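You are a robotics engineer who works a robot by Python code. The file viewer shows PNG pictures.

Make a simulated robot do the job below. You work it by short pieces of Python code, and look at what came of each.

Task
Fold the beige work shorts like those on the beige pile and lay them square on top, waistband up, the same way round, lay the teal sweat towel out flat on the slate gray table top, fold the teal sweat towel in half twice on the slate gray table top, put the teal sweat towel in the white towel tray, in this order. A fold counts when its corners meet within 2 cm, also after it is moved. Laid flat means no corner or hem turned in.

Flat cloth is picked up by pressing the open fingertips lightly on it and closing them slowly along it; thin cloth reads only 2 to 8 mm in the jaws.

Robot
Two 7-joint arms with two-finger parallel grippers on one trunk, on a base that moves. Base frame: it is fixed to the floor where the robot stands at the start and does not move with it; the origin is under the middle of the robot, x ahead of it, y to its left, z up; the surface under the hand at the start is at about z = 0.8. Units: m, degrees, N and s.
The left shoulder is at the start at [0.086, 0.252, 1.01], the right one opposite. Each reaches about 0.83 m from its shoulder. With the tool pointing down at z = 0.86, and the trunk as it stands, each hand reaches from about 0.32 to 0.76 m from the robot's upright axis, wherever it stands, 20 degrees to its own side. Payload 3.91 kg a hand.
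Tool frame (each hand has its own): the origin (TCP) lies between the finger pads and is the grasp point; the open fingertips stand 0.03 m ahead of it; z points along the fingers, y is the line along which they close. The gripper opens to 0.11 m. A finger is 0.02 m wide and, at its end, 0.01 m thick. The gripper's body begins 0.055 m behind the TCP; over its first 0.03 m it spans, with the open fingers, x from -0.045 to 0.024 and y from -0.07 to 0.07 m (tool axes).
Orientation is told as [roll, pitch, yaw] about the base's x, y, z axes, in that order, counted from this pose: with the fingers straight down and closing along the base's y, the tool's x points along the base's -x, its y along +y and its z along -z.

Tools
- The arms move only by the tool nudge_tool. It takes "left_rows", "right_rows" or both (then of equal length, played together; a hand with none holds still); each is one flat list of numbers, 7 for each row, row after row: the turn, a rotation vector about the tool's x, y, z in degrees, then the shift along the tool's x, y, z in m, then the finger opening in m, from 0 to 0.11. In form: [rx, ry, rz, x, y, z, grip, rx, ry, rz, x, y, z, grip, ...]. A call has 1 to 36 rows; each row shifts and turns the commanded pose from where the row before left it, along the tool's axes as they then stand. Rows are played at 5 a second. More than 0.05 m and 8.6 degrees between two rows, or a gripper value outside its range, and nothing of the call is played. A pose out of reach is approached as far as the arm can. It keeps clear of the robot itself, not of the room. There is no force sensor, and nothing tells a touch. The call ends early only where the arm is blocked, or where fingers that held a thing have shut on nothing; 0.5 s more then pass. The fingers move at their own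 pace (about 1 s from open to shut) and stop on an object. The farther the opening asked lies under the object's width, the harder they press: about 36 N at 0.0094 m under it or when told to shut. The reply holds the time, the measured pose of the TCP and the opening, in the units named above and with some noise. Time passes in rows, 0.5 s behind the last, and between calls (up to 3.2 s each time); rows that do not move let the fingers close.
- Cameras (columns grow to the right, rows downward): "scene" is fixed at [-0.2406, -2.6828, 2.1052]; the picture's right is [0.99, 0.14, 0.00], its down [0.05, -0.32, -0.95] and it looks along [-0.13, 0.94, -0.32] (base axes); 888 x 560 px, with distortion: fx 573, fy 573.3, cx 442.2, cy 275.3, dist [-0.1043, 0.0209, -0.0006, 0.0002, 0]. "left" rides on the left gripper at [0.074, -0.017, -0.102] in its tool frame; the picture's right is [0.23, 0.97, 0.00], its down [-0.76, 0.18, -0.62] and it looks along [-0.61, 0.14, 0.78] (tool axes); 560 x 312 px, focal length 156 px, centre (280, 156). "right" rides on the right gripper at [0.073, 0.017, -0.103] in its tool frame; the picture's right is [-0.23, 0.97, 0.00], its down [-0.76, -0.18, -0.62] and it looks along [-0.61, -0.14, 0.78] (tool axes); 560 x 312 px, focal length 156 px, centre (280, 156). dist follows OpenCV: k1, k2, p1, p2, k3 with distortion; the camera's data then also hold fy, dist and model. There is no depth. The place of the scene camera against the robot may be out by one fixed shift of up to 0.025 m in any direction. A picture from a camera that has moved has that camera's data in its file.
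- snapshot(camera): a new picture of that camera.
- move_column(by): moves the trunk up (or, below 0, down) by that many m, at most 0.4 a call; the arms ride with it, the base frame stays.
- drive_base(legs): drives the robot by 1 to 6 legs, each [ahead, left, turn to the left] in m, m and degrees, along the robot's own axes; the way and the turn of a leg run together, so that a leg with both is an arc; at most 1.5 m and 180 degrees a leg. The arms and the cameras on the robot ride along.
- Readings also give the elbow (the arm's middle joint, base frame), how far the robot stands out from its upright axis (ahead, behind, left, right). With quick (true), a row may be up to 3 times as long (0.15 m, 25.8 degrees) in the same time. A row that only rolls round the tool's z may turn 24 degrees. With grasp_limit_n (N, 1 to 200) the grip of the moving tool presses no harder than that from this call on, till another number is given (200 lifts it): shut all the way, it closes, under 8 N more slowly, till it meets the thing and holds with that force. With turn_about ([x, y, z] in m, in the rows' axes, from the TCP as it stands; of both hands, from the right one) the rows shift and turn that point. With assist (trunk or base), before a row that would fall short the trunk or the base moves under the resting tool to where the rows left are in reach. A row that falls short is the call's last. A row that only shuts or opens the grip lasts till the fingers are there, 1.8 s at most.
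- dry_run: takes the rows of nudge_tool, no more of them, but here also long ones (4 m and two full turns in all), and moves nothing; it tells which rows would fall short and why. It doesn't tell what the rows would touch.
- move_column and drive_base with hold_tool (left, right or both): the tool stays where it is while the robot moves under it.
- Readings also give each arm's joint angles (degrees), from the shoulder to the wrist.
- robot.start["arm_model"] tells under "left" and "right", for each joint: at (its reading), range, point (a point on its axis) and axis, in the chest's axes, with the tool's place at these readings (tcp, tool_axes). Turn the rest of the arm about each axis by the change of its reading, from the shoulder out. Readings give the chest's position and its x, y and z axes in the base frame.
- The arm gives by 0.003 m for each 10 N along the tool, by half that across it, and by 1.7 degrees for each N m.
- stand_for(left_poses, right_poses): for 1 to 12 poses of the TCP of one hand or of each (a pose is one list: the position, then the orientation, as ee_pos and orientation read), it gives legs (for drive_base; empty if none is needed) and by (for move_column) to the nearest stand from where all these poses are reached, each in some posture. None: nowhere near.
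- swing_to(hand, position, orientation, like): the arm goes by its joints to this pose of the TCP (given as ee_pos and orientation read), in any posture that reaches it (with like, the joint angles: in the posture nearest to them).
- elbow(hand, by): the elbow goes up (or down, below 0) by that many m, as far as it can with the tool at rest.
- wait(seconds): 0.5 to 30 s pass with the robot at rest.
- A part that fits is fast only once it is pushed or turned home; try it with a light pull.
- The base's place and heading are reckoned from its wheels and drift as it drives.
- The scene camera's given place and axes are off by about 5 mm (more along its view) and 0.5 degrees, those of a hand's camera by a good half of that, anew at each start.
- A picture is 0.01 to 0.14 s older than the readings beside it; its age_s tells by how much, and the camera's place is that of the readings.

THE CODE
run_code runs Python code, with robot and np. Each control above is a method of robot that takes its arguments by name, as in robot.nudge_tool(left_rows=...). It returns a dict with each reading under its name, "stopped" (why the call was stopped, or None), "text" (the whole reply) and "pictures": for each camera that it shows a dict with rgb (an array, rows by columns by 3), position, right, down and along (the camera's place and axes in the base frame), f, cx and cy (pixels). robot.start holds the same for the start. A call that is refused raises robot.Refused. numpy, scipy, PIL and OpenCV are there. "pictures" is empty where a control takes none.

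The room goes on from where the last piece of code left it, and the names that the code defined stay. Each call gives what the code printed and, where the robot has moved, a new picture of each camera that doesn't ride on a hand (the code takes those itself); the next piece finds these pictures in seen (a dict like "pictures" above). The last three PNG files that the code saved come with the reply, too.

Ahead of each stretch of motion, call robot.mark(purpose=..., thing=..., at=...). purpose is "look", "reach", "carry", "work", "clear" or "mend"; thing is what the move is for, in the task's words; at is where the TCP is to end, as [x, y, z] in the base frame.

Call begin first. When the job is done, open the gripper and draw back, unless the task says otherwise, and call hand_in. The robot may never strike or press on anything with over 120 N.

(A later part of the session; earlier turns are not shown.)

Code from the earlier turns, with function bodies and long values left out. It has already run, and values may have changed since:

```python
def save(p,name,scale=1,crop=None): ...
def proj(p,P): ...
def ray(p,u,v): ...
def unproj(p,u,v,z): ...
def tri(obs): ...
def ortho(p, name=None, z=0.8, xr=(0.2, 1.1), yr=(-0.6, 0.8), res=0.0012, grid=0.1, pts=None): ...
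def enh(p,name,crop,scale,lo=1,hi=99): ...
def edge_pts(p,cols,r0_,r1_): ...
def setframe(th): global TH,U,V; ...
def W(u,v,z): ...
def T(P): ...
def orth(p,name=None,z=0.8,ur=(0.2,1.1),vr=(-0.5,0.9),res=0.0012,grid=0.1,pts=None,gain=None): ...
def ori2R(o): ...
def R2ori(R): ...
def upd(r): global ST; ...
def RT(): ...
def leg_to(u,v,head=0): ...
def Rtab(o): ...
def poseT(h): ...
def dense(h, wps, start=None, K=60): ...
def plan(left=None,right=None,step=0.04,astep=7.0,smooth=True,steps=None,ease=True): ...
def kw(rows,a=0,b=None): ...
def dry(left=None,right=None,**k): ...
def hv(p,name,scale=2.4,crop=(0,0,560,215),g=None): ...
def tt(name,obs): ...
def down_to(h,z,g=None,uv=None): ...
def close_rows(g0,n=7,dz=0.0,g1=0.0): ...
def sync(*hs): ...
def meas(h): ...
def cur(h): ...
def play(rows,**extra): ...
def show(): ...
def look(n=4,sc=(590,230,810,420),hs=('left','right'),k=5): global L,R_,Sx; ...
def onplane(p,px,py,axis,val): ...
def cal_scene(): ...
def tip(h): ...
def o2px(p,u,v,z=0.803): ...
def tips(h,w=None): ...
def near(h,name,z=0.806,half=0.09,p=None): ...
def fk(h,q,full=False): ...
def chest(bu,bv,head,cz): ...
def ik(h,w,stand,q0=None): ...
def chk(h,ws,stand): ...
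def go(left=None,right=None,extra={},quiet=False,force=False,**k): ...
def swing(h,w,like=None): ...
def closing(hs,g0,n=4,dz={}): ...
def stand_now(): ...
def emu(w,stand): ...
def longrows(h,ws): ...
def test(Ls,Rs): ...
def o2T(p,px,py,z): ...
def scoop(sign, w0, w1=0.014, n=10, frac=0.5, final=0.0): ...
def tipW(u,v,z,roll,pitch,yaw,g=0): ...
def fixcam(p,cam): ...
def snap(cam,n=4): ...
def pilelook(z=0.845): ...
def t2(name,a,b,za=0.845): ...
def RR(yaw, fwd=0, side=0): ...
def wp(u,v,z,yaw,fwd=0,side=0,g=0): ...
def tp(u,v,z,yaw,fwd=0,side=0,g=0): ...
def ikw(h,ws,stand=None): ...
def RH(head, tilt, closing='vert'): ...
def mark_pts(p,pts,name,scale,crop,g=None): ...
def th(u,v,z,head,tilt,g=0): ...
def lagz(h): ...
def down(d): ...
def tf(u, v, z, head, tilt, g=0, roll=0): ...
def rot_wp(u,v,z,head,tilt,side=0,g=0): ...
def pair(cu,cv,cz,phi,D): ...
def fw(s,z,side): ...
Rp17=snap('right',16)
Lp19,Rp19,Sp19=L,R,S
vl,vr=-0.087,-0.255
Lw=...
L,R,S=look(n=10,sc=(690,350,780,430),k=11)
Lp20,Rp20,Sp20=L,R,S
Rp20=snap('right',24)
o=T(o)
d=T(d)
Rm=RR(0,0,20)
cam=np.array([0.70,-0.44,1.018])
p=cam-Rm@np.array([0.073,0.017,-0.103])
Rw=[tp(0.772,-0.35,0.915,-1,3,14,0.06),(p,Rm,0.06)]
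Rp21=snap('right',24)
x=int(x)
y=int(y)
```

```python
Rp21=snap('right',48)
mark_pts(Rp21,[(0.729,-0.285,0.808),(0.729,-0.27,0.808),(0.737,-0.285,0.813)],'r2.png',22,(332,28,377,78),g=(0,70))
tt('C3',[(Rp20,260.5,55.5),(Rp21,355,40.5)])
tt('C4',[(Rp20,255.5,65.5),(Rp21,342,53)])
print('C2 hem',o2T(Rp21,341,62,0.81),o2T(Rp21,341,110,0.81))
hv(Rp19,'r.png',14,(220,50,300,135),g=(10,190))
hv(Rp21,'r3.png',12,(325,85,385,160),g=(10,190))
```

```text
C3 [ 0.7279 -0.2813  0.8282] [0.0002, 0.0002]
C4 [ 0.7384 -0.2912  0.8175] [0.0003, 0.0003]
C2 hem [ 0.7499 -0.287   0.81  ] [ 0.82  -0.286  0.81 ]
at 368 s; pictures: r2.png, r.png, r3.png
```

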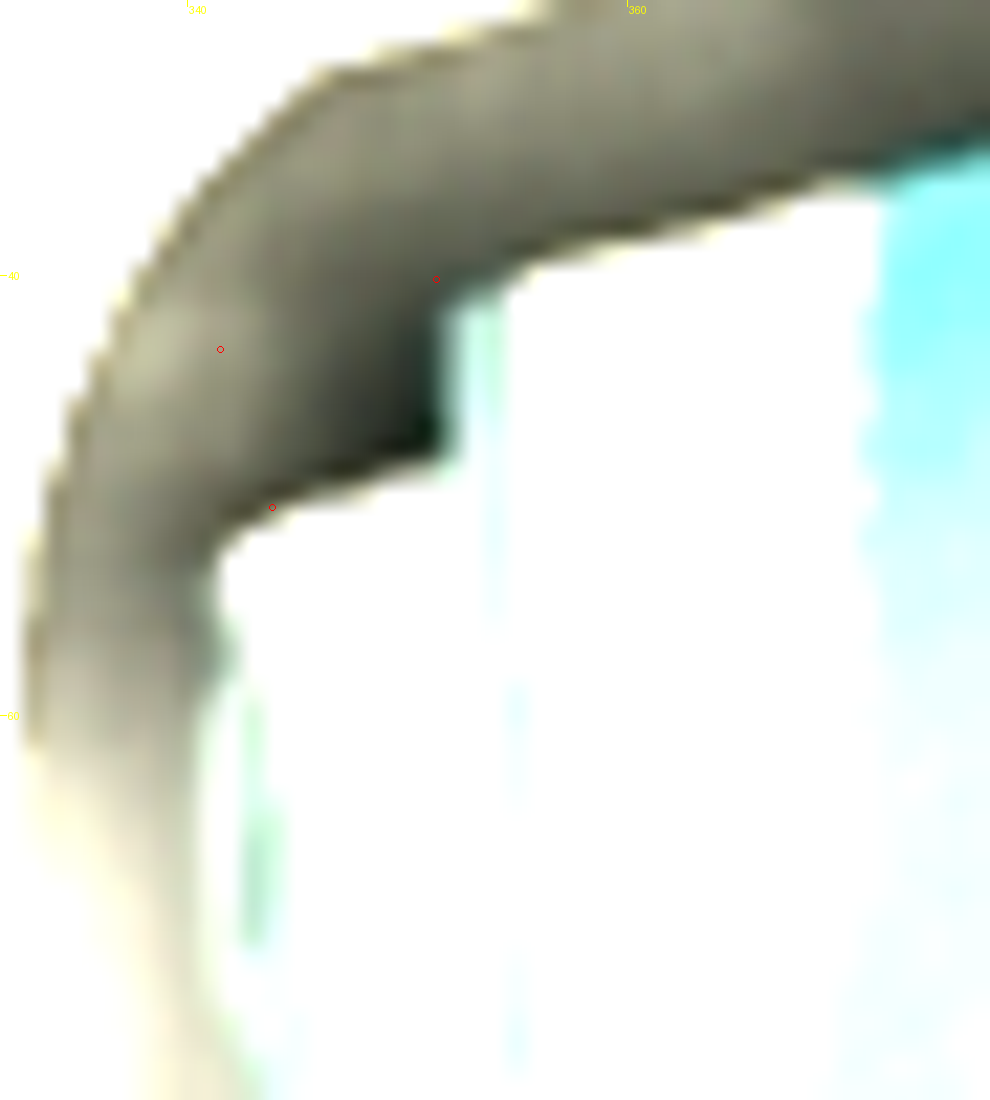

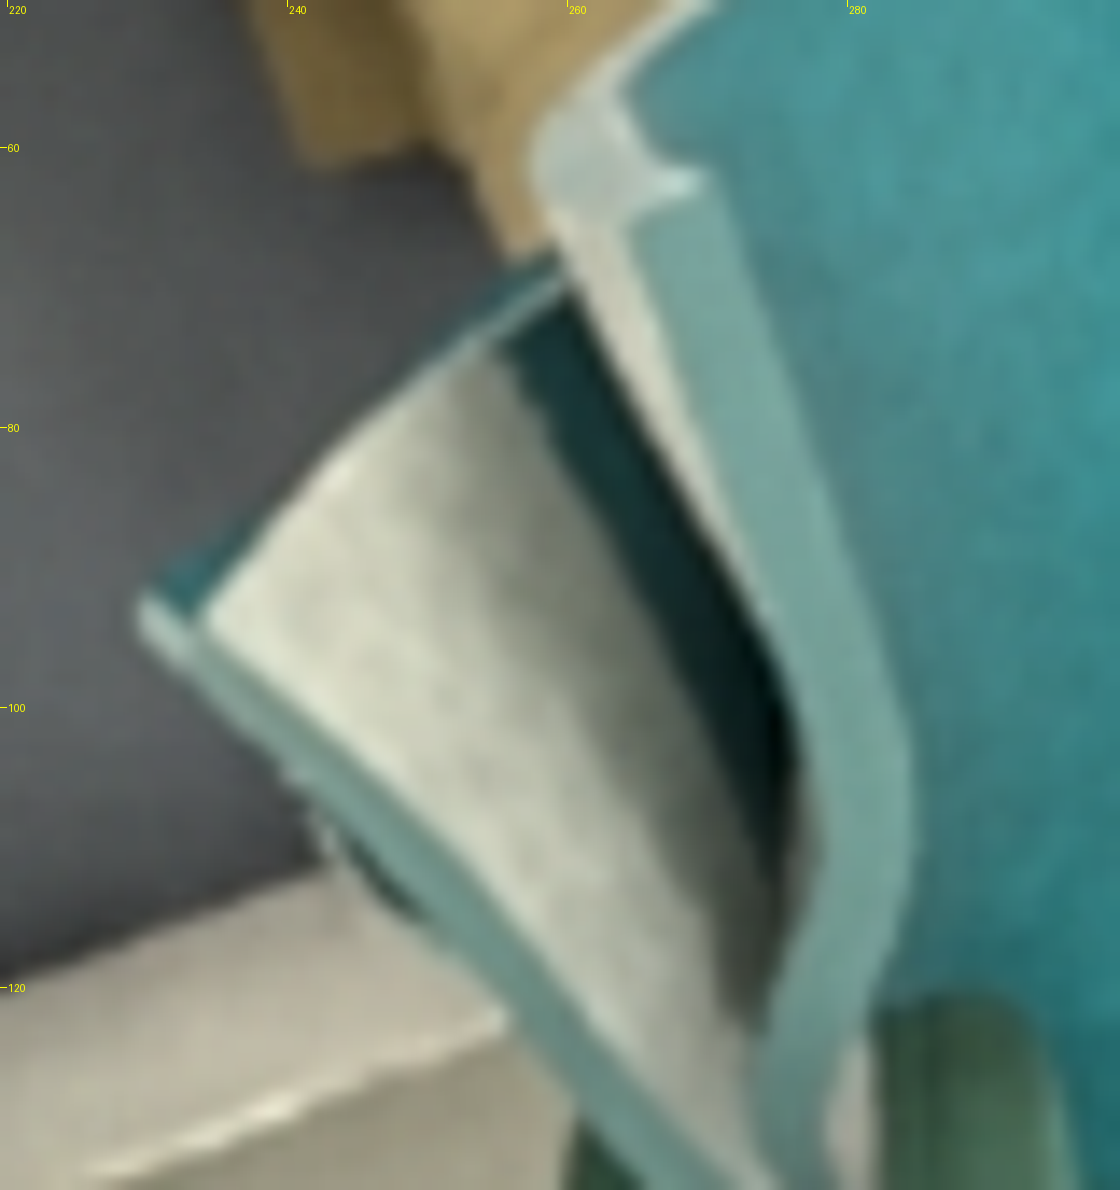

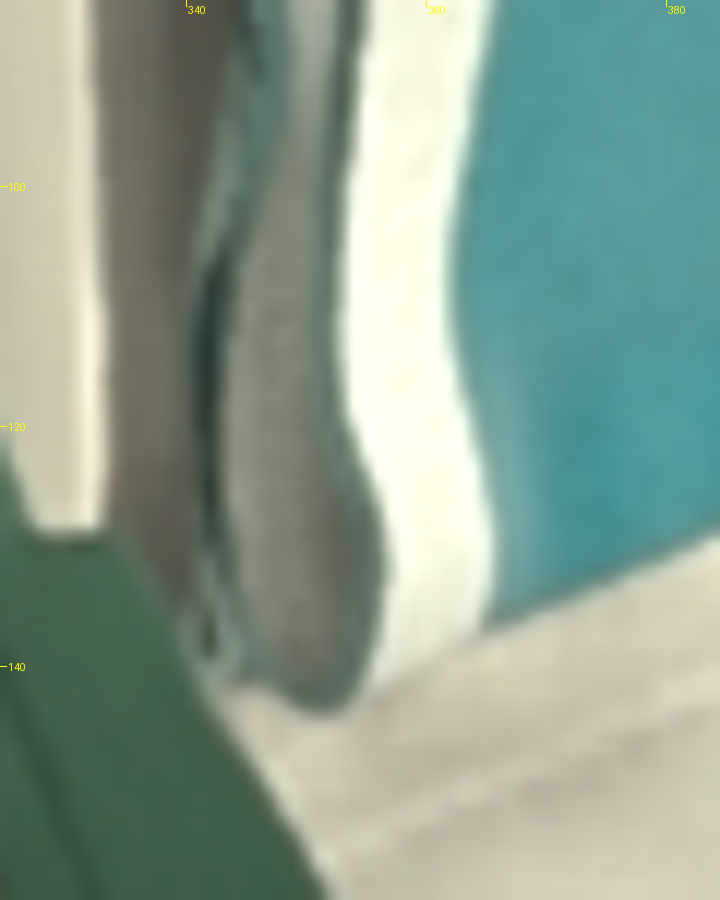

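```python
def onv(p,px,py,v):
    o,d=ray(p,px,py); o=T(o); d=T(d); return (o+d*(v-o[1])/d[1]).round(4)
for nm,px in (('lower loop apex',(342.5,140.5)),('upper loop apex',(351.5,144)),('low hem y120',(340.3,120)),('low hem y100',(341.5,100)),('low hem y85',(343.5,85)),('low hem y65',(340.8,65)),('low hem end',(341.3,57))):
    print(nm,onv(Rp21,*px,-0.286),o2T(Rp21,*px,0.807))
print('on table: lower apex',onv(Rp17,305.5,158,0.211),'C1',o2T(Rp17,283,47.5,0.803))
hv(Rp21,'r.png',20,(330,40,365,100),g=(20,150))
a=Rp21['rgb'].astype(int)
np.set_printoptions(linewidth=220)
for y in range(50,100,3): print(y,' '.join('%3d/%+3d'%(a[y,x,1],a[y,x,1]-a[y,x,0]) for x in range(338,352)))
```

```text
lower loop apex [ 0.878  -0.286   0.8154] [ 0.8854 -0.2795  0.807 ]
upper loop apex [ 0.8725 -0.286   0.8388] [ 0.9034 -0.2582  0.807 ]
low hem y120 [ 0.8388 -0.286   0.8084] [ 0.8398 -0.2849  0.807 ]
low hem y100 [ 0.8031 -0.286   0.8109] [ 0.805  -0.2831  0.807 ]
low hem y85 [ 0.7797 -0.286   0.8149] [ 0.7828 -0.2799  0.807 ]
low hem y65 [ 0.7539 -0.286   0.8083] [ 0.7542 -0.2851  0.807 ]
low hem end [ 0.7442 -0.286   0.8091] [ 0.7446 -0.2844  0.807 ]
on table: lower apex [0.5591 0.211  0.7999] C1 [0.4016 0.2146 0.803 ]
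50  38/ +0  35/ +0  32/ +0  29/ +0  26/ +0  23/ +0  20/ +0  25/ +0  38/ +1  45/ +1  58/ +0  76/ +1  87/ +1  88/ +3
53  36/ +1  32/ +0  30/ +1  35/ +2  76/ +2 124/ +1 132/ +0 133/ +0 122/ +0 111/ +1 106/ +1 104/ +1  99/ +1  97/ +2
56  40/ +0  38/ +0  35/ +1  43/ +4  65/ +6  89/ +4 125/ +2 130/ +0 126/ +1 120/ +0 116/ +1 111/ +0 106/ +1  99/ +2
59  47/ -1  46/ +0  43/ +1  53/ +4  72/ +7  74/ +7 105/ +6 136/ +2 137/ +0 131/ +1 124/ +1 117/ +1 114/ +1 111/ +1
62  55/ -1  52/ +0  54/ +2  70/ +5  79/ +8  71/+10  83/ +9 124/ +5 143/ +2 140/ +1 128/ +1 121/ +1 115/ +1 109/ +1
65  61/ -1  58/ +0  60/ +2  75/ +5  79/ +9  69/+11  71/+11 101/ +7 153/ +4 156/ +1 143/ +1 134/ +2 122/ +2 113/ +1
68  66/ -2  62/ +0  62/ +2  73/ +4  77/ +8  65/+12  73/+13  98/+10 148/ +5 159/ +2 147/ +2 138/ +2 127/ +1 121/ +1
71  69/ -2  64/ -2  63/ +0  70/ +3  78/ +7  77/+12  81/+14  90/+13 121/ +8 150/ +4 148/ +1 136/ +0 124/ +2 120/ +1
74  74/ -1  68/ -2  64/ -1  65/ +1  71/ +6  79/+10  84/+14  82/+14 107/ +9 154/ +4 152/ +1 139/ +1 129/ +1 127/ +1
77  75/ -1  69/ -1  66/ -1  66/ -1  65/ +1  67/ +6  77/+12  83/+14  95/+13 128/ +7 141/ +4 138/ +2 130/ +2 130/ +2
80  76/ -1  70/ -1  67/ -1  67/ -1  66/ -1  64/ +3  64/ +7  85/+14  87/+16 101/+12 138/ +6 140/ +3 133/ +2 131/ +2
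83  77/ -1  70/ -1  68/ -1  69/ -1  67/ -1  66/ +0  66/ +5  72/+11  91/+17  93/+17 105/+12 131/ +6 131/ +2 130/ +2
86  78/ -1  71/ -1  69/ -1  69/ -1  68/ -1  67/ +1  64/ +5  69/+11  91/+17  95/+18  98/+16 118/ +9 129/ +5 129/ +4
89  77/ -1  71/ -1  70/ -1  70/ -1  69/ +0  70/ +3  77/ +7  75/+11  78/+16  91/+18  95/+17 107/+11 122/ +6 123/ +5
92  78/ -1  73/ -1  71/ -1  71/ +0  71/ +1  77/ +5  85/ +9  88/+13  90/+17  92/+18  95/+15 109/+10 116/ +5 114/ +7
95  80/ -1  75/ -1  72/ -1  71/ +1  75/ +3  89/ +8  91/+12  86/+15  93/+18  94/+17  95/+12 104/ +7 109/ +5 108/ +7
98  80/ -1  76/ -1  72/ -1  72/ +1  82/ +5  98/ +9  98/+13  91/+17  90/+16  94/+12 100/ +7 103/ +4 104/ +4 101/ +8
at 368 s; pictures: r.png
```

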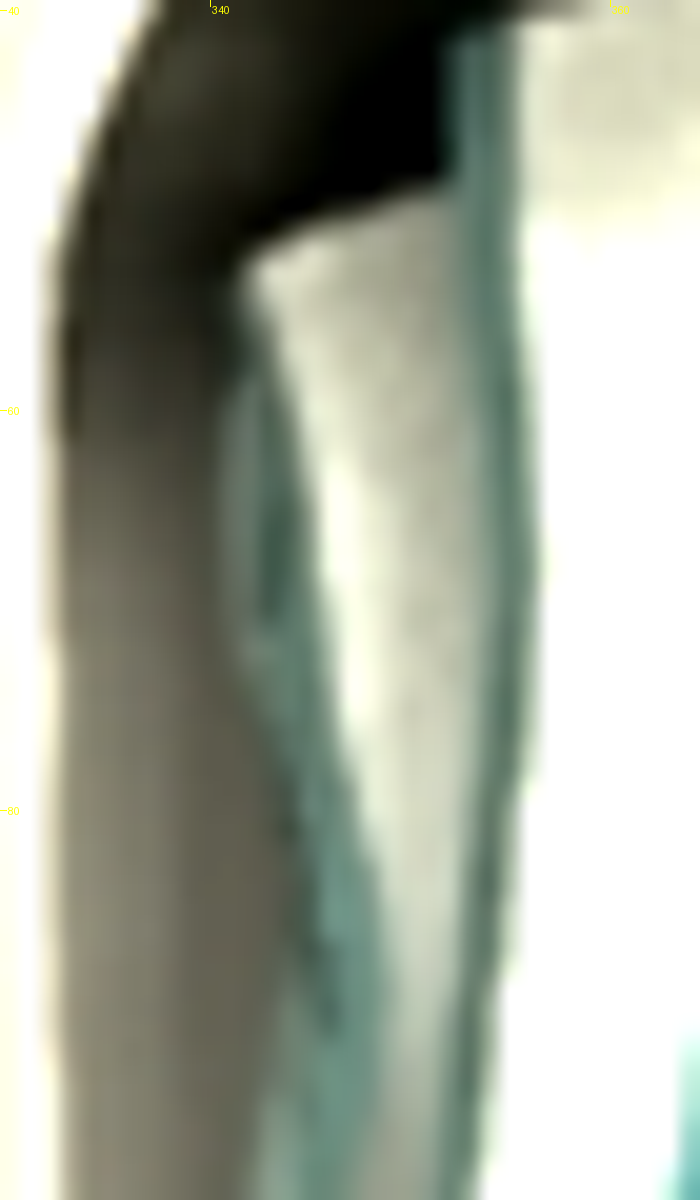

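```python
def campic(h,p,Rm):
    ref=Rp21; pr,Rr=W(*[0.773,-0.4219,0.9153]),RT()@ori2R([19.8,0.1,0.0])
    P,Rn=W(*p),RT()@Rm; q=dict(ref)
    q['position']=P+Rn@(Rr.T@(np.array(ref['position'])-pr))
    for k in('right','down','along'): q[k]=Rn@(Rr.T@np.array(ref[k]))
    return q
tg=np.array([0.742,-0.286,0.809])
def dens(q): 
    a=np.array(o2px(q,*tg)); return a.round(0),[round(float(np.linalg.norm(np.array(o2px(q,*(tg+d)))-a)),2) for d in (np.array([0.001,0,0]),np.array([0,0.0007,0.0007]))]
print('now',dens(Rp21))
for cam,fwd,side in [((0.70,-0.42,0.962),-12,-5),((0.70,-0.42,0.962),-18,0),((0.70,-0.41,0.955),-20,-10),((0.69,-0.41,0.955),-22,-15)]:
    Rm=RR(0,fwd,side); p=np.array(cam)-Rm@np.array([0.073,0.017,-0.103]); q=campic('right',p,Rm)
    print(cam,fwd,side,'tcp',p.round(3),'tips',[(p+Rm@np.array([0,y,0.03])).round(3) for y in(-0.04,0.04)],dens(q)); ikw('right',[(p,Rm,0.06)])
```

```text
now (array([341.,  55.]), [0.86, 0.8])
(0.7, -0.42, 0.962) -12 -5 tcp [ 0.75  -0.446  0.848] tips [array([ 0.745, -0.488,  0.822]), array([ 0.743, -0.409,  0.815])] (array([479.,  94.]), [1.38, 1.96])
   right [0.75, -0.446, 0.848, -5.0, 12.0, -0.0] OK  [111, 23, -93, 41, -90, 95, -164] elb [ 0.49 -0.49  1.07] wr [ 0.79 -0.43  1.03]
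(0.7, -0.42, 0.962) -18 0 tcp [ 0.738 -0.437  0.841] tips [array([ 0.728, -0.477,  0.813]), array([ 0.728, -0.397,  0.813])] (array([450., 112.]), [1.15, 1.65])
   right [0.738, -0.437, 0.841, 0.0, 18.0, 0.0] OK  [109, 21, -91, 34, -87, 100, -167] elb [ 0.49 -0.47  1.06] wr [ 0.8  -0.44  1.02]
(0.7, -0.41, 0.955) -20 -10 tcp [ 0.735 -0.445  0.837] tips [array([ 0.727, -0.489,  0.816]), array([ 0.722, -0.41 ,  0.803])] (array([503., 130.]), [1.43, 2.37])
   right [0.735, -0.445, 0.837, -10.0, 20.0, 0.0] OK  [110, 18, -96, 32, -92, 102, -168] elb [ 0.5  -0.46  1.06] wr [ 0.8  -0.41  1.01]
(0.69, -0.41, 0.955) -22 -15 tcp [ 0.722 -0.453  0.839] tips [array([ 0.715, -0.499,  0.822]), array([ 0.707, -0.422,  0.803])] (array([534., 160.]), [1.51, 2.8])
   right [0.722, -0.453, 0.839, -15.0, 22.0, -0.0] OK  [111, 20, -99, 39, -93, 104, -165] elb [ 0.49 -0.47  1.07] wr [ 0.79 -0.4   1.01]
at 368 s; pictures: none, as the robot has not moved
```

```python
cam,fwd,side=(0.70,-0.416,0.962),-6,-16
Rm=RR(0,fwd,side); p=np.array(cam)-Rm@np.array([0.073,0.017,-0.103]); q=campic('right',p,Rm)
print('tcp',p.round(3),'tips',[(p+Rm@np.array([0,y,0.03])).round(3) for y in(-0.04,0.04)],dens(q)); ikw('right',[(p,Rm,0.06)])
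print([(p+Rm@np.array([x,y,-0.055])).round(3).tolist() for x in(-0.045,0.024) for y in(-0.07,0.07)])
robot.mark(purpose="look",thing="teal sweat towel",at=W(*p).tolist())
go(None,[(p,Rm,0.06)],step=0.02,astep=5)
Rp22=snap('right',32); hv(Rp22,'r.png')
x,y=o2px(Rp22,0.76,-0.285,0.815); x=int(x);y=int(y); print(x,y)
hv(Rp22,'r2.png',9,(x-60,max(y-65,0),min(x+60,560),y+75),g=(5,150))
```

```text
tcp [ 0.763 -0.461  0.861] tips [array([ 0.761, -0.507,  0.843]), array([ 0.759, -0.431,  0.821])] (array([567.,  72.]), [2.2, 3.13])
   right [0.763, -0.461, 0.861, -16.0, 6.0, 0.0] OK  [114, 24, -99, 47, -97, 93, -158] elb [ 0.49 -0.49  1.09] wr [ 0.78 -0.41  1.04]
[[0.815, -0.513, 0.928], [0.811, -0.378, 0.889], [0.746, -0.513, 0.935], [0.742, -0.378, 0.896]]
left [ 0.7847 -0.0799  0.9644] [ -5.  -10.1  -1.5] lag mm [-0.1 -0.5 -0. ] w 0.05 q [119.3, 7.2, -79.2, 52.8, 79.9, -87.7, 43.5]
right [ 0.763  -0.46    0.8617] [-15.8   5.8  -0.1] lag mm [0.3 0.8 1.1] w 0.0598 q [110.8, 25.8, -82.9, 49.4, -110.5, 98.8, -158.6]
base [ 0.114 -0.127] -0.6 t 370.4 stopped None chest [ 0.164 -0.127  1.114] [-0.369, 0.145]
554 102
at 370 s; pictures: scene, r.png, r2.png
```

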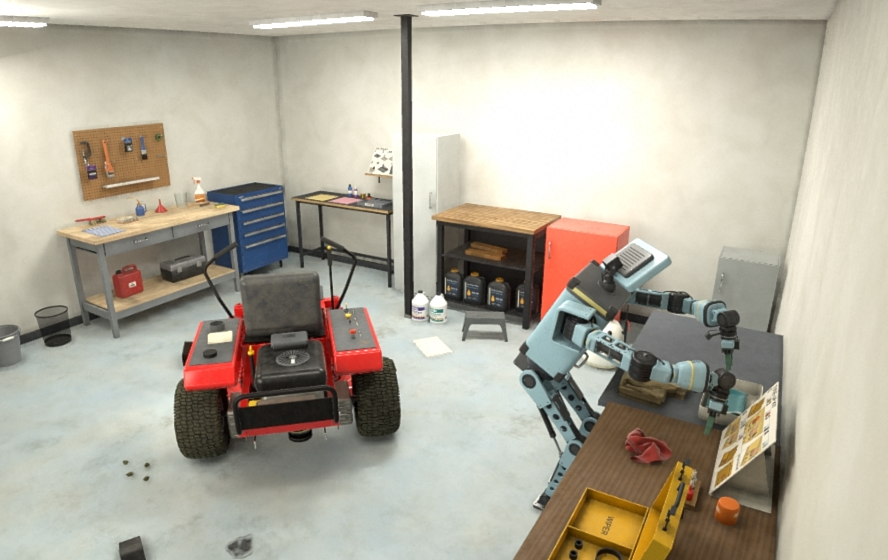

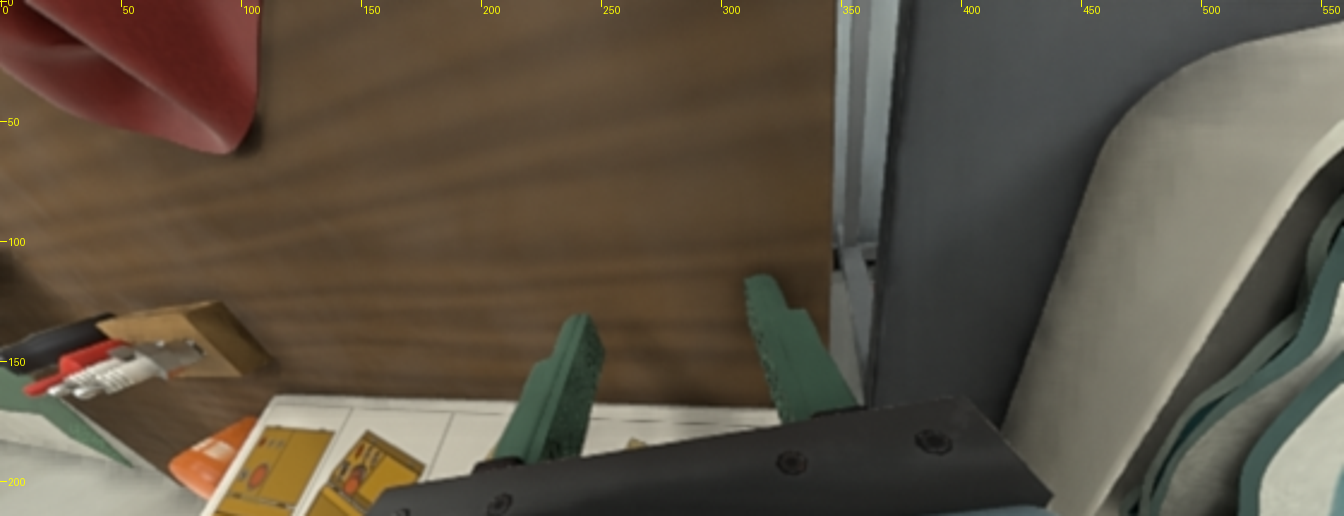

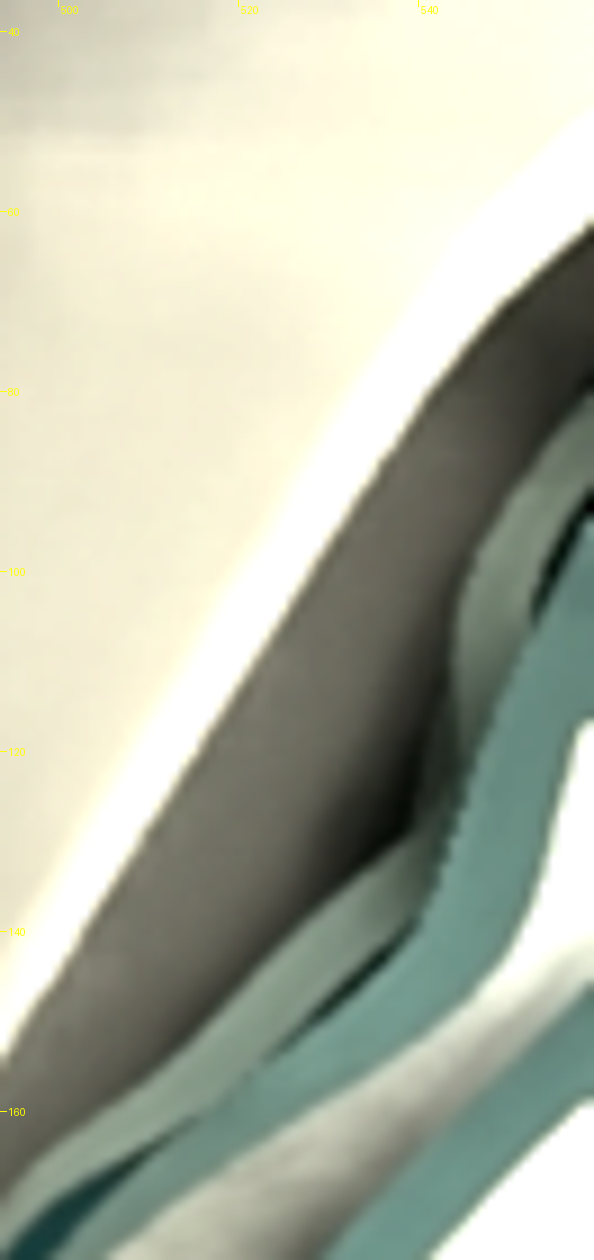

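```python
cam,fwd,side=(0.70,-0.418,0.966),-6,-6
Rm=RR(0,fwd,side); p=np.array(cam)-Rm@np.array([0.073,0.017,-0.103]); q=campic('right',p,Rm)
print('tips',[(p+Rm@np.array([0,y,0.03])).round(3) for y in(-0.04,0.04)],dens(q),np.round(o2px(q,0.728,-0.281,0.828)))
go(None,[(p,Rm,0.06)],step=0.02,astep=5)
Rp23=snap('right',40)
x,y=o2px(Rp23,0.755,-0.285,0.815); x=int(x);y=int(y); print(x,y)
mark_pts(Rp23,[(0.729,-0.285,0.808),(0.74,-0.285,0.808),(0.75,-0.285,0.808),(0.76,-0.285,0.808)],'r2.png',11,(x-50,max(y-55,0),min(x+55,560),y+60),g=(5,130))
```

```text
tips [array([ 0.759, -0.489,  0.833]), array([ 0.759, -0.409,  0.824])] (array([480.,  71.]), [1.53, 1.97]) [529.  48.]
left [ 0.785  -0.0803  0.9642] [ -5.  -10.1  -1.5] lag mm [ 0.2 -1.  -0.2] w 0.05 q [119.3, 7.2, -79.2, 52.8, 79.9, -87.7, 43.5]
right [ 0.7613 -0.4463  0.8578] [-6.   6.2 -0.1] lag mm [-0.8 -0.6 -0.5] w 0.0598 q [109.3, 26.9, -78.4, 48.9, -104.8, 97.1, -159.8]
base [ 0.114 -0.128] -0.6 t 371.1 stopped None chest [ 0.164 -0.127  1.114] [-0.369, 0.145]
482 89
at 371 s; pictures: scene, r2.png
```

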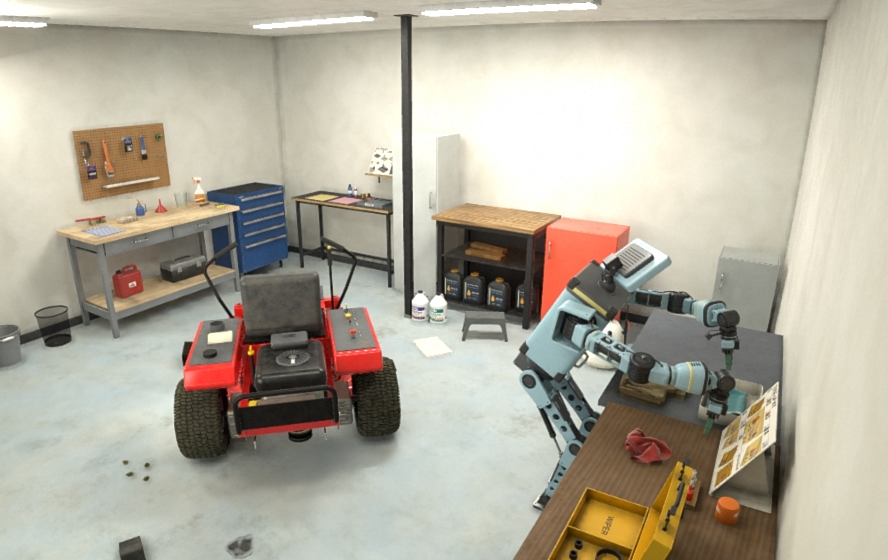

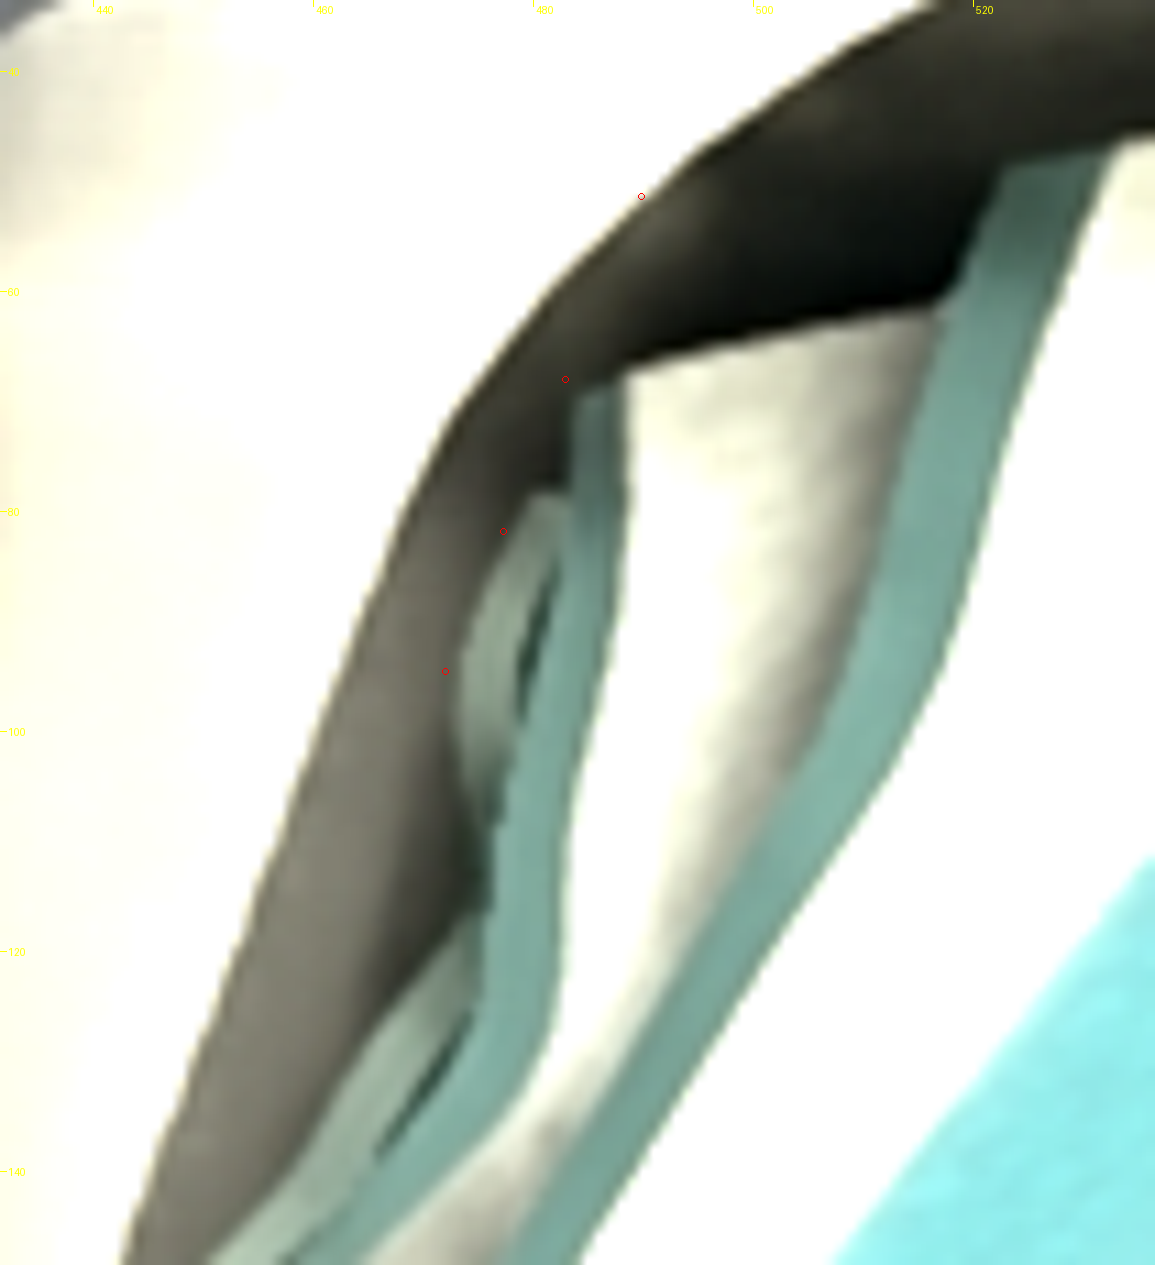

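```python
show()
```

```text
left [ 0.785  -0.0803  0.9642] [ -5.  -10.1  -1.5] lag mm [ 0.2 -1.  -0.2] w 0.05 q [119.3, 7.2, -79.2, 52.8, 79.9, -87.7, 43.5]
right [ 0.7613 -0.4463  0.8578] [-6.   6.2 -0.1] lag mm [-0.8 -0.6 -0.5] w 0.0598 q [109.3, 26.9, -78.4, 48.9, -104.8, 97.1, -159.8]
base [ 0.114 -0.128] -0.6 t 371.1 stopped None chest [ 0.164 -0.127  1.114] [-0.369, 0.145]
at 371 s; pictures: none, as the robot has not moved
```

```python
Rp24=snap('right',8); Lp24=snap('left',8); Sp24=snap('scene',4)
hv(Rp24,'a.png',2.4,(0,0,560,312))
hv(Rp24,'b.png',8,(420,30,560,140))
hv(Lp24,'c.png',2.4,(0,0,560,312))
```

```text
at 371 s; pictures: a.png, b.png, c.png
```

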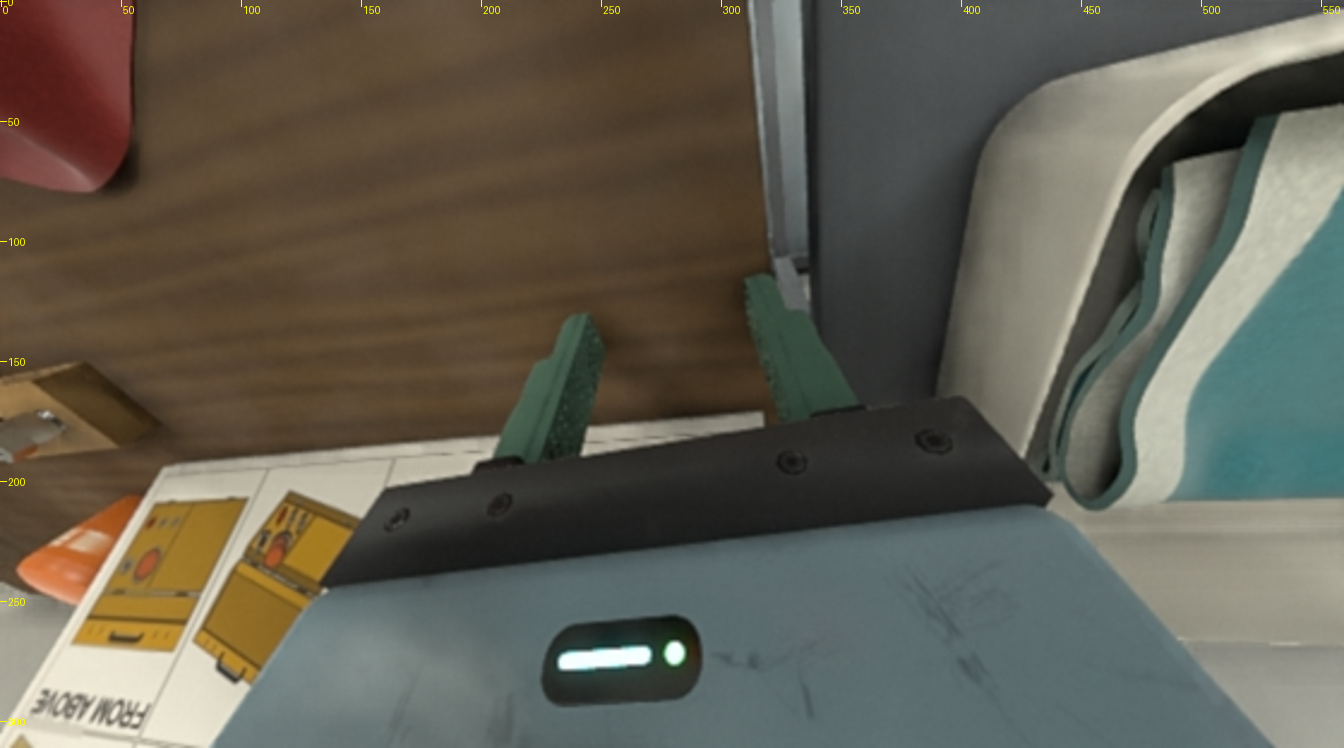

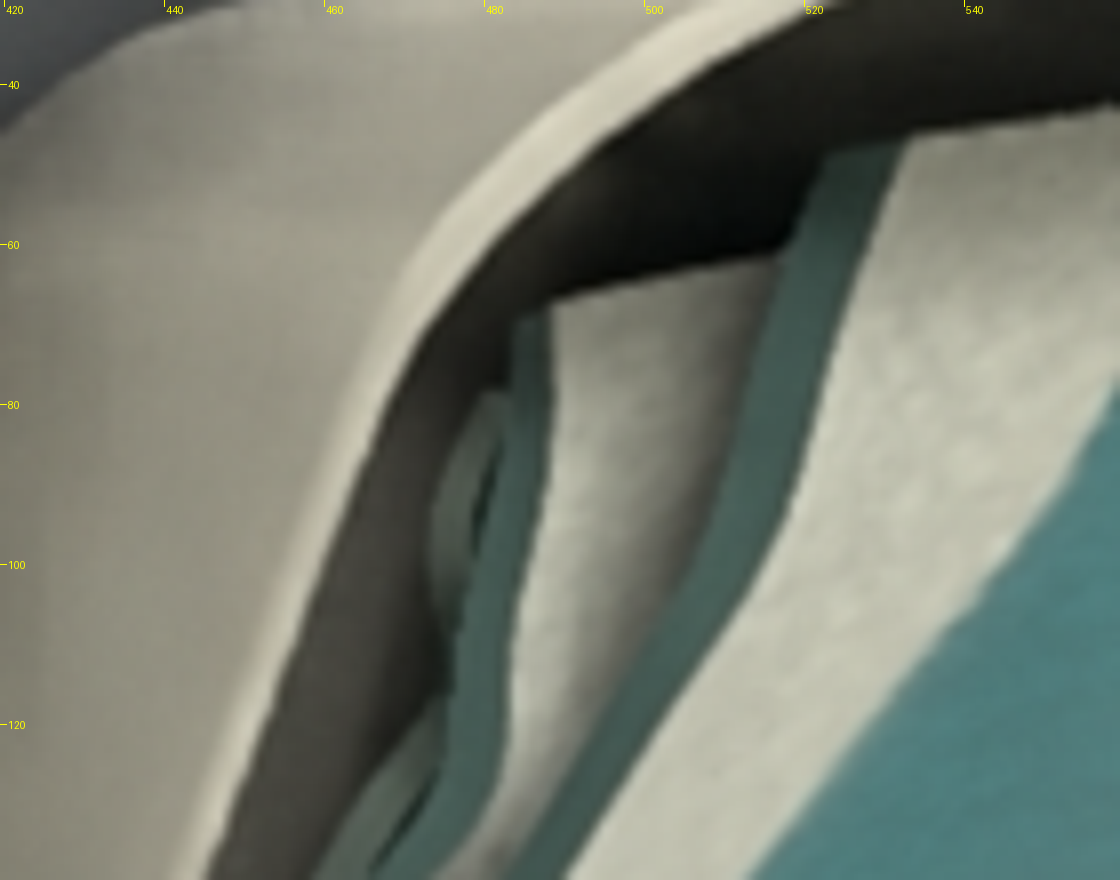

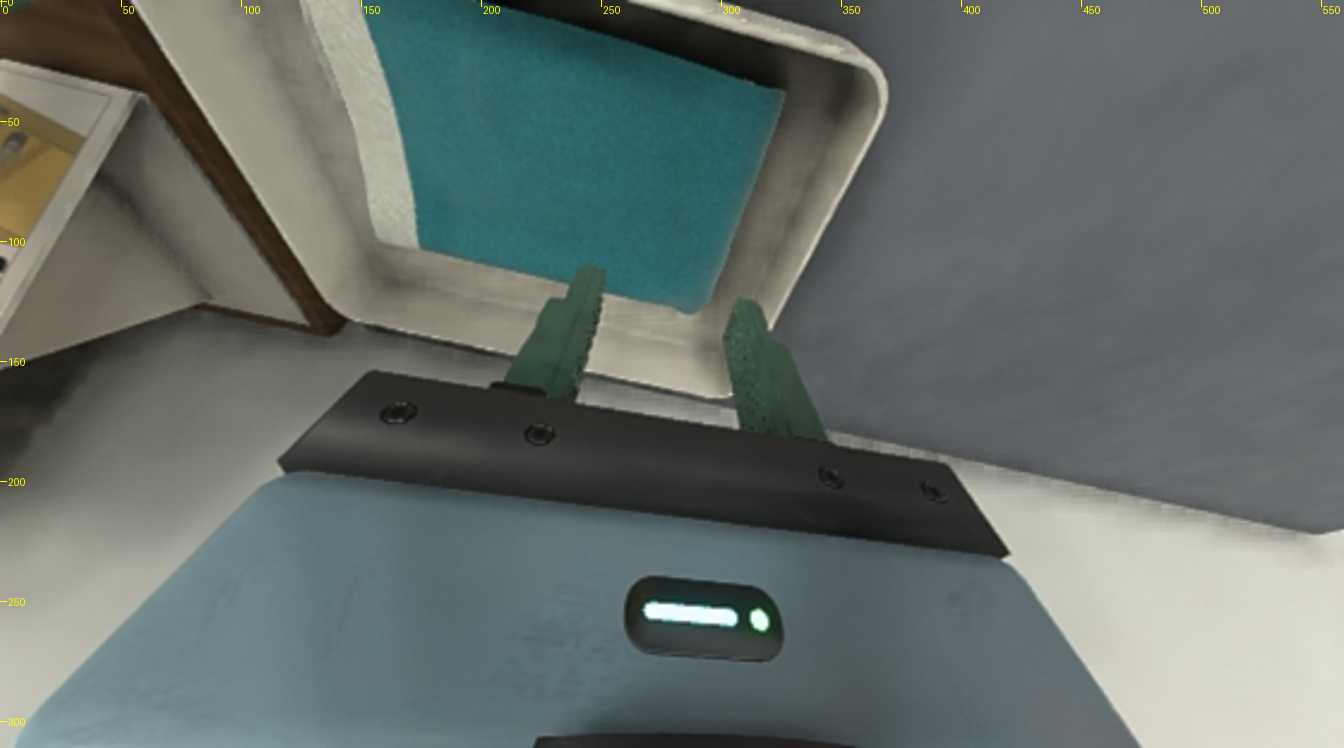

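```python
hv(Rp24,'a.png',6,(400,30,560,225),g=(10,200))
for nm,(px,py) in dict(C3b=(523,48),C3t=(533,46),C4b=(484,69),C4t=(489,67),C1b=(479.5,78),C1t=(483,78)).items():
    print(nm,[tuple(o2T(Rp24,px,py,z)) for z in (0.806,0.812,0.82,0.828)])
print(T(Rp24['position']))
hv(Rp20,'b.png',2.4,(0,0,560,312))
```

```text
C3b [(np.float64(0.7318), np.float64(-0.2632), np.float64(0.806)), (np.float64(0.7305), np.float64(-0.2691), np.float64(0.812)), (np.float64(0.7289), np.float64(-0.2769), np.float64(0.82)), (np.float64(0.7273), np.float64(-0.2847), np.float64(0.828))]
C3t [(np.float64(0.7318), np.float64(-0.2577), np.float64(0.806)), (np.float64(0.7306), np.float64(-0.2637), np.float64(0.812)), (np.float64(0.7289), np.float64(-0.2719), np.float64(0.82)), (np.float64(0.7273), np.float64(-0.28), np.float64(0.828))]
C4b [(np.float64(0.7415), np.float64(-0.2823), np.float64(0.806)), (np.float64(0.7399), np.float64(-0.2874), np.float64(0.812)), (np.float64(0.7378), np.float64(-0.2943), np.float64(0.82)), (np.float64(0.7357), np.float64(-0.3012), np.float64(0.828))]
C4t [(np.float64(0.7406), np.float64(-0.2795), np.float64(0.806)), (np.float64(0.7391), np.float64(-0.2847), np.float64(0.812)), (np.float64(0.737), np.float64(-0.2917), np.float64(0.82)), (np.float64(0.735), np.float64(-0.2988), np.float64(0.828))]
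C1b [(np.float64(0.7479), np.float64(-0.2828), np.float64(0.806)), (np.float64(0.7461), np.float64(-0.2879), np.float64(0.812)), (np.float64(0.7436), np.float64(-0.2948), np.float64(0.82)), (np.float64(0.7412), np.float64(-0.3016), np.float64(0.828))]
C1t [(np.float64(0.7484), np.float64(-0.2803), np.float64(0.806)), (np.float64(0.7465), np.float64(-0.2856), np.float64(0.812)), (np.float64(0.7441), np.float64(-0.2926), np.float64(0.82)), (np.float64(0.7416), np.float64(-0.2995), np.float64(0.828))]
[ 0.69964067 -0.41905855  0.9651    ]
at 371 s; pictures: a.png, b.png
```

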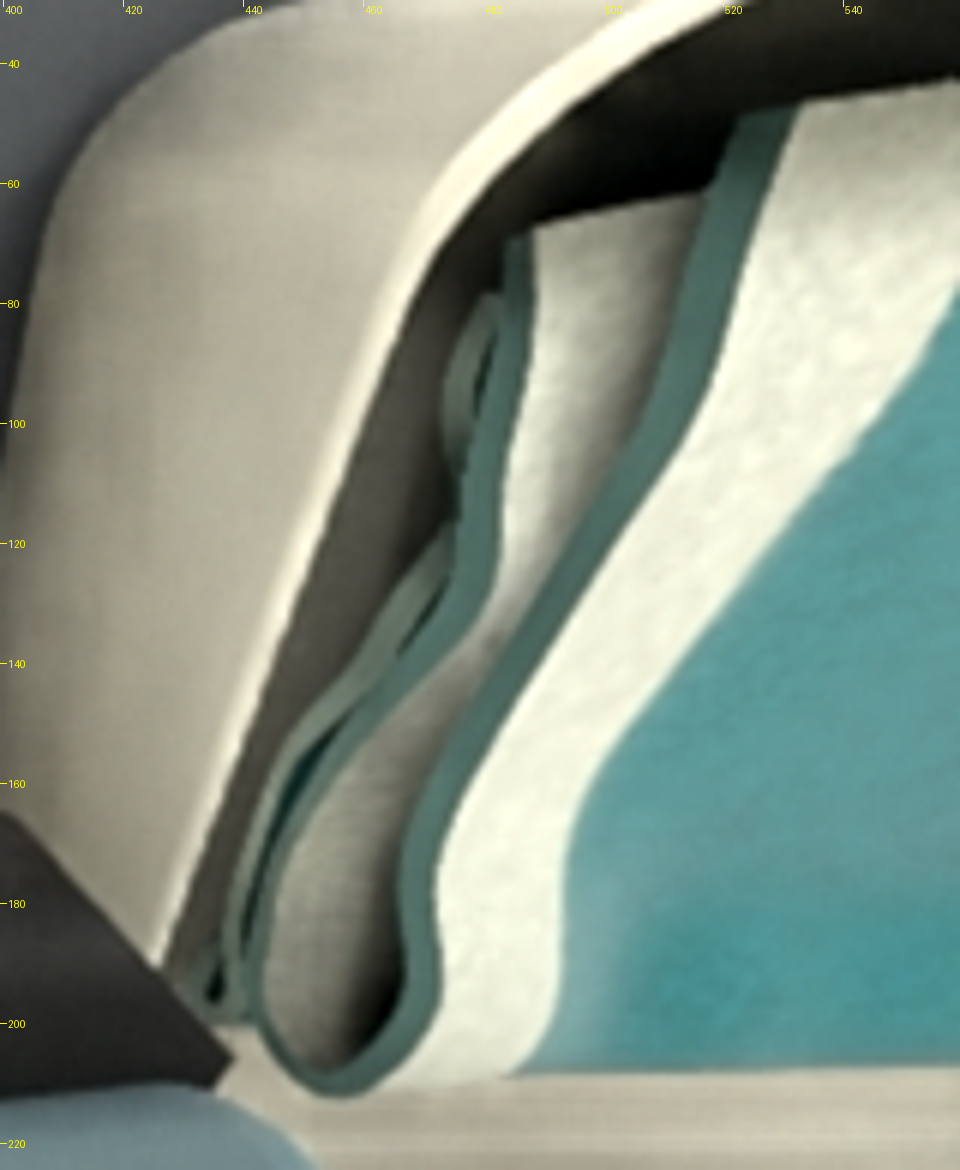

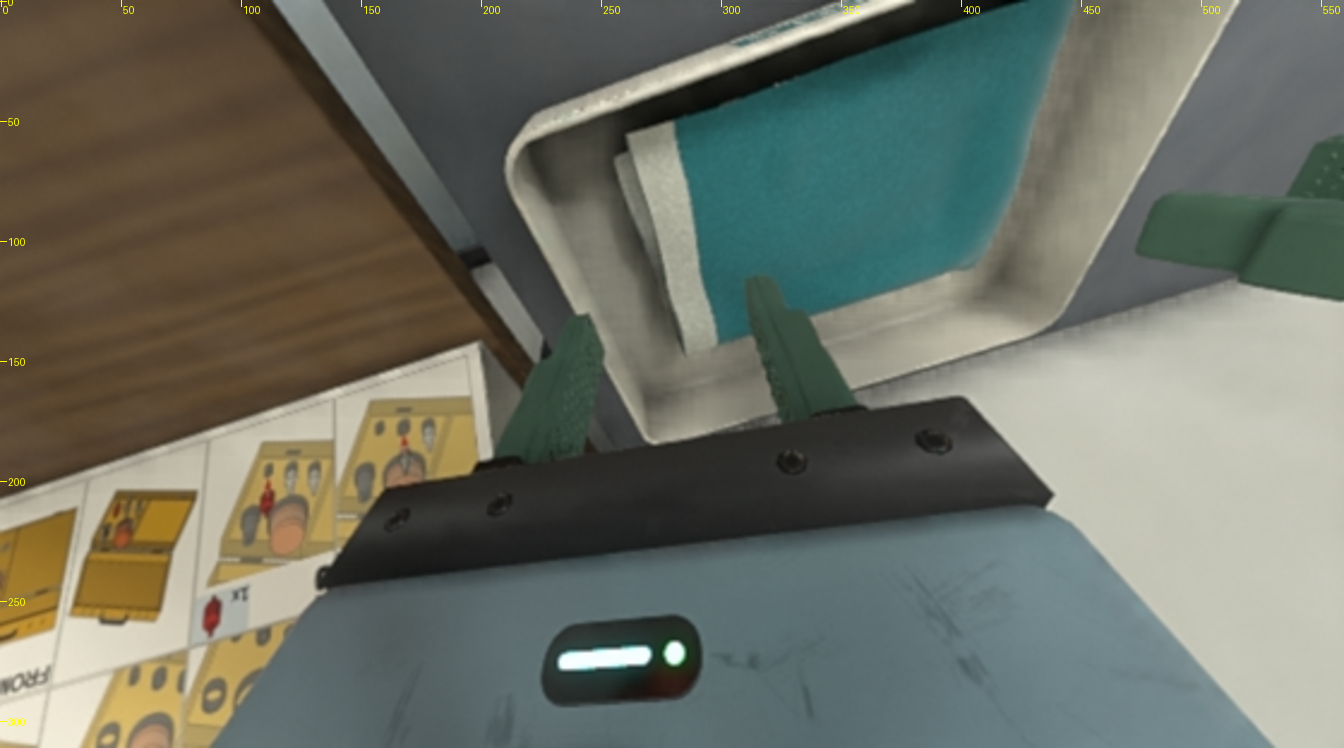

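```python
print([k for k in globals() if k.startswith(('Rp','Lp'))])
for nm in ['Rp19','Rp20','Rp21','Rp22','Rp23','Rp24']:
    if nm in globals():
        p=globals()[nm]; print(nm,T(p['position']).round(3),np.round(o2px(p,0.74,-0.285,0.815),0),np.round(o2px(p,0.88,-0.285,0.815),0))
def hemcrop(p,name,sc=6,g=(10,200),m=25):
    a=np.array([o2px(p,0.72,-0.285,0.815),o2px(p,0.89,-0.285,0.815)])
    x0,y0=np.maximum(a.min(0)-m*1.6,0).astype(int); x1,y1=(a.max(0)+m*1.6).astype(int)
    hv(p,name,sc,(x0,y0,min(x1,560),min(y1,312)),g=g)
hemcrop(Rp21,'a.png',7)
if 'Rp22' in globals(): hemcrop(Rp22,'b.png',7)
```

```text
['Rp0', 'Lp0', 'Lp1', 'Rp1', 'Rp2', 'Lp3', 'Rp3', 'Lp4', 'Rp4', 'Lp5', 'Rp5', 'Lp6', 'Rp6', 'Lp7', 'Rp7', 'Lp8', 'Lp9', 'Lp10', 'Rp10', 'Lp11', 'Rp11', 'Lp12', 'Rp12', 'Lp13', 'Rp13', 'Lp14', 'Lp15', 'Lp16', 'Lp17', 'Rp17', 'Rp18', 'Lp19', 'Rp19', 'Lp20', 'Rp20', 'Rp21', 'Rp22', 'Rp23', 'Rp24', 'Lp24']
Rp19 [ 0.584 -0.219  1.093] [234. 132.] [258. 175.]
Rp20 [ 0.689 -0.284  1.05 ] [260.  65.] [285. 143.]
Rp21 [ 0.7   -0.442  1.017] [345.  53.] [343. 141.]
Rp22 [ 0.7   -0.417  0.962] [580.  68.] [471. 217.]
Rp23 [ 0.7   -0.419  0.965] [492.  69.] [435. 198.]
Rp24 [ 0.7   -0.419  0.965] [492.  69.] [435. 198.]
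at 371 s; pictures: a.png, b.png
```

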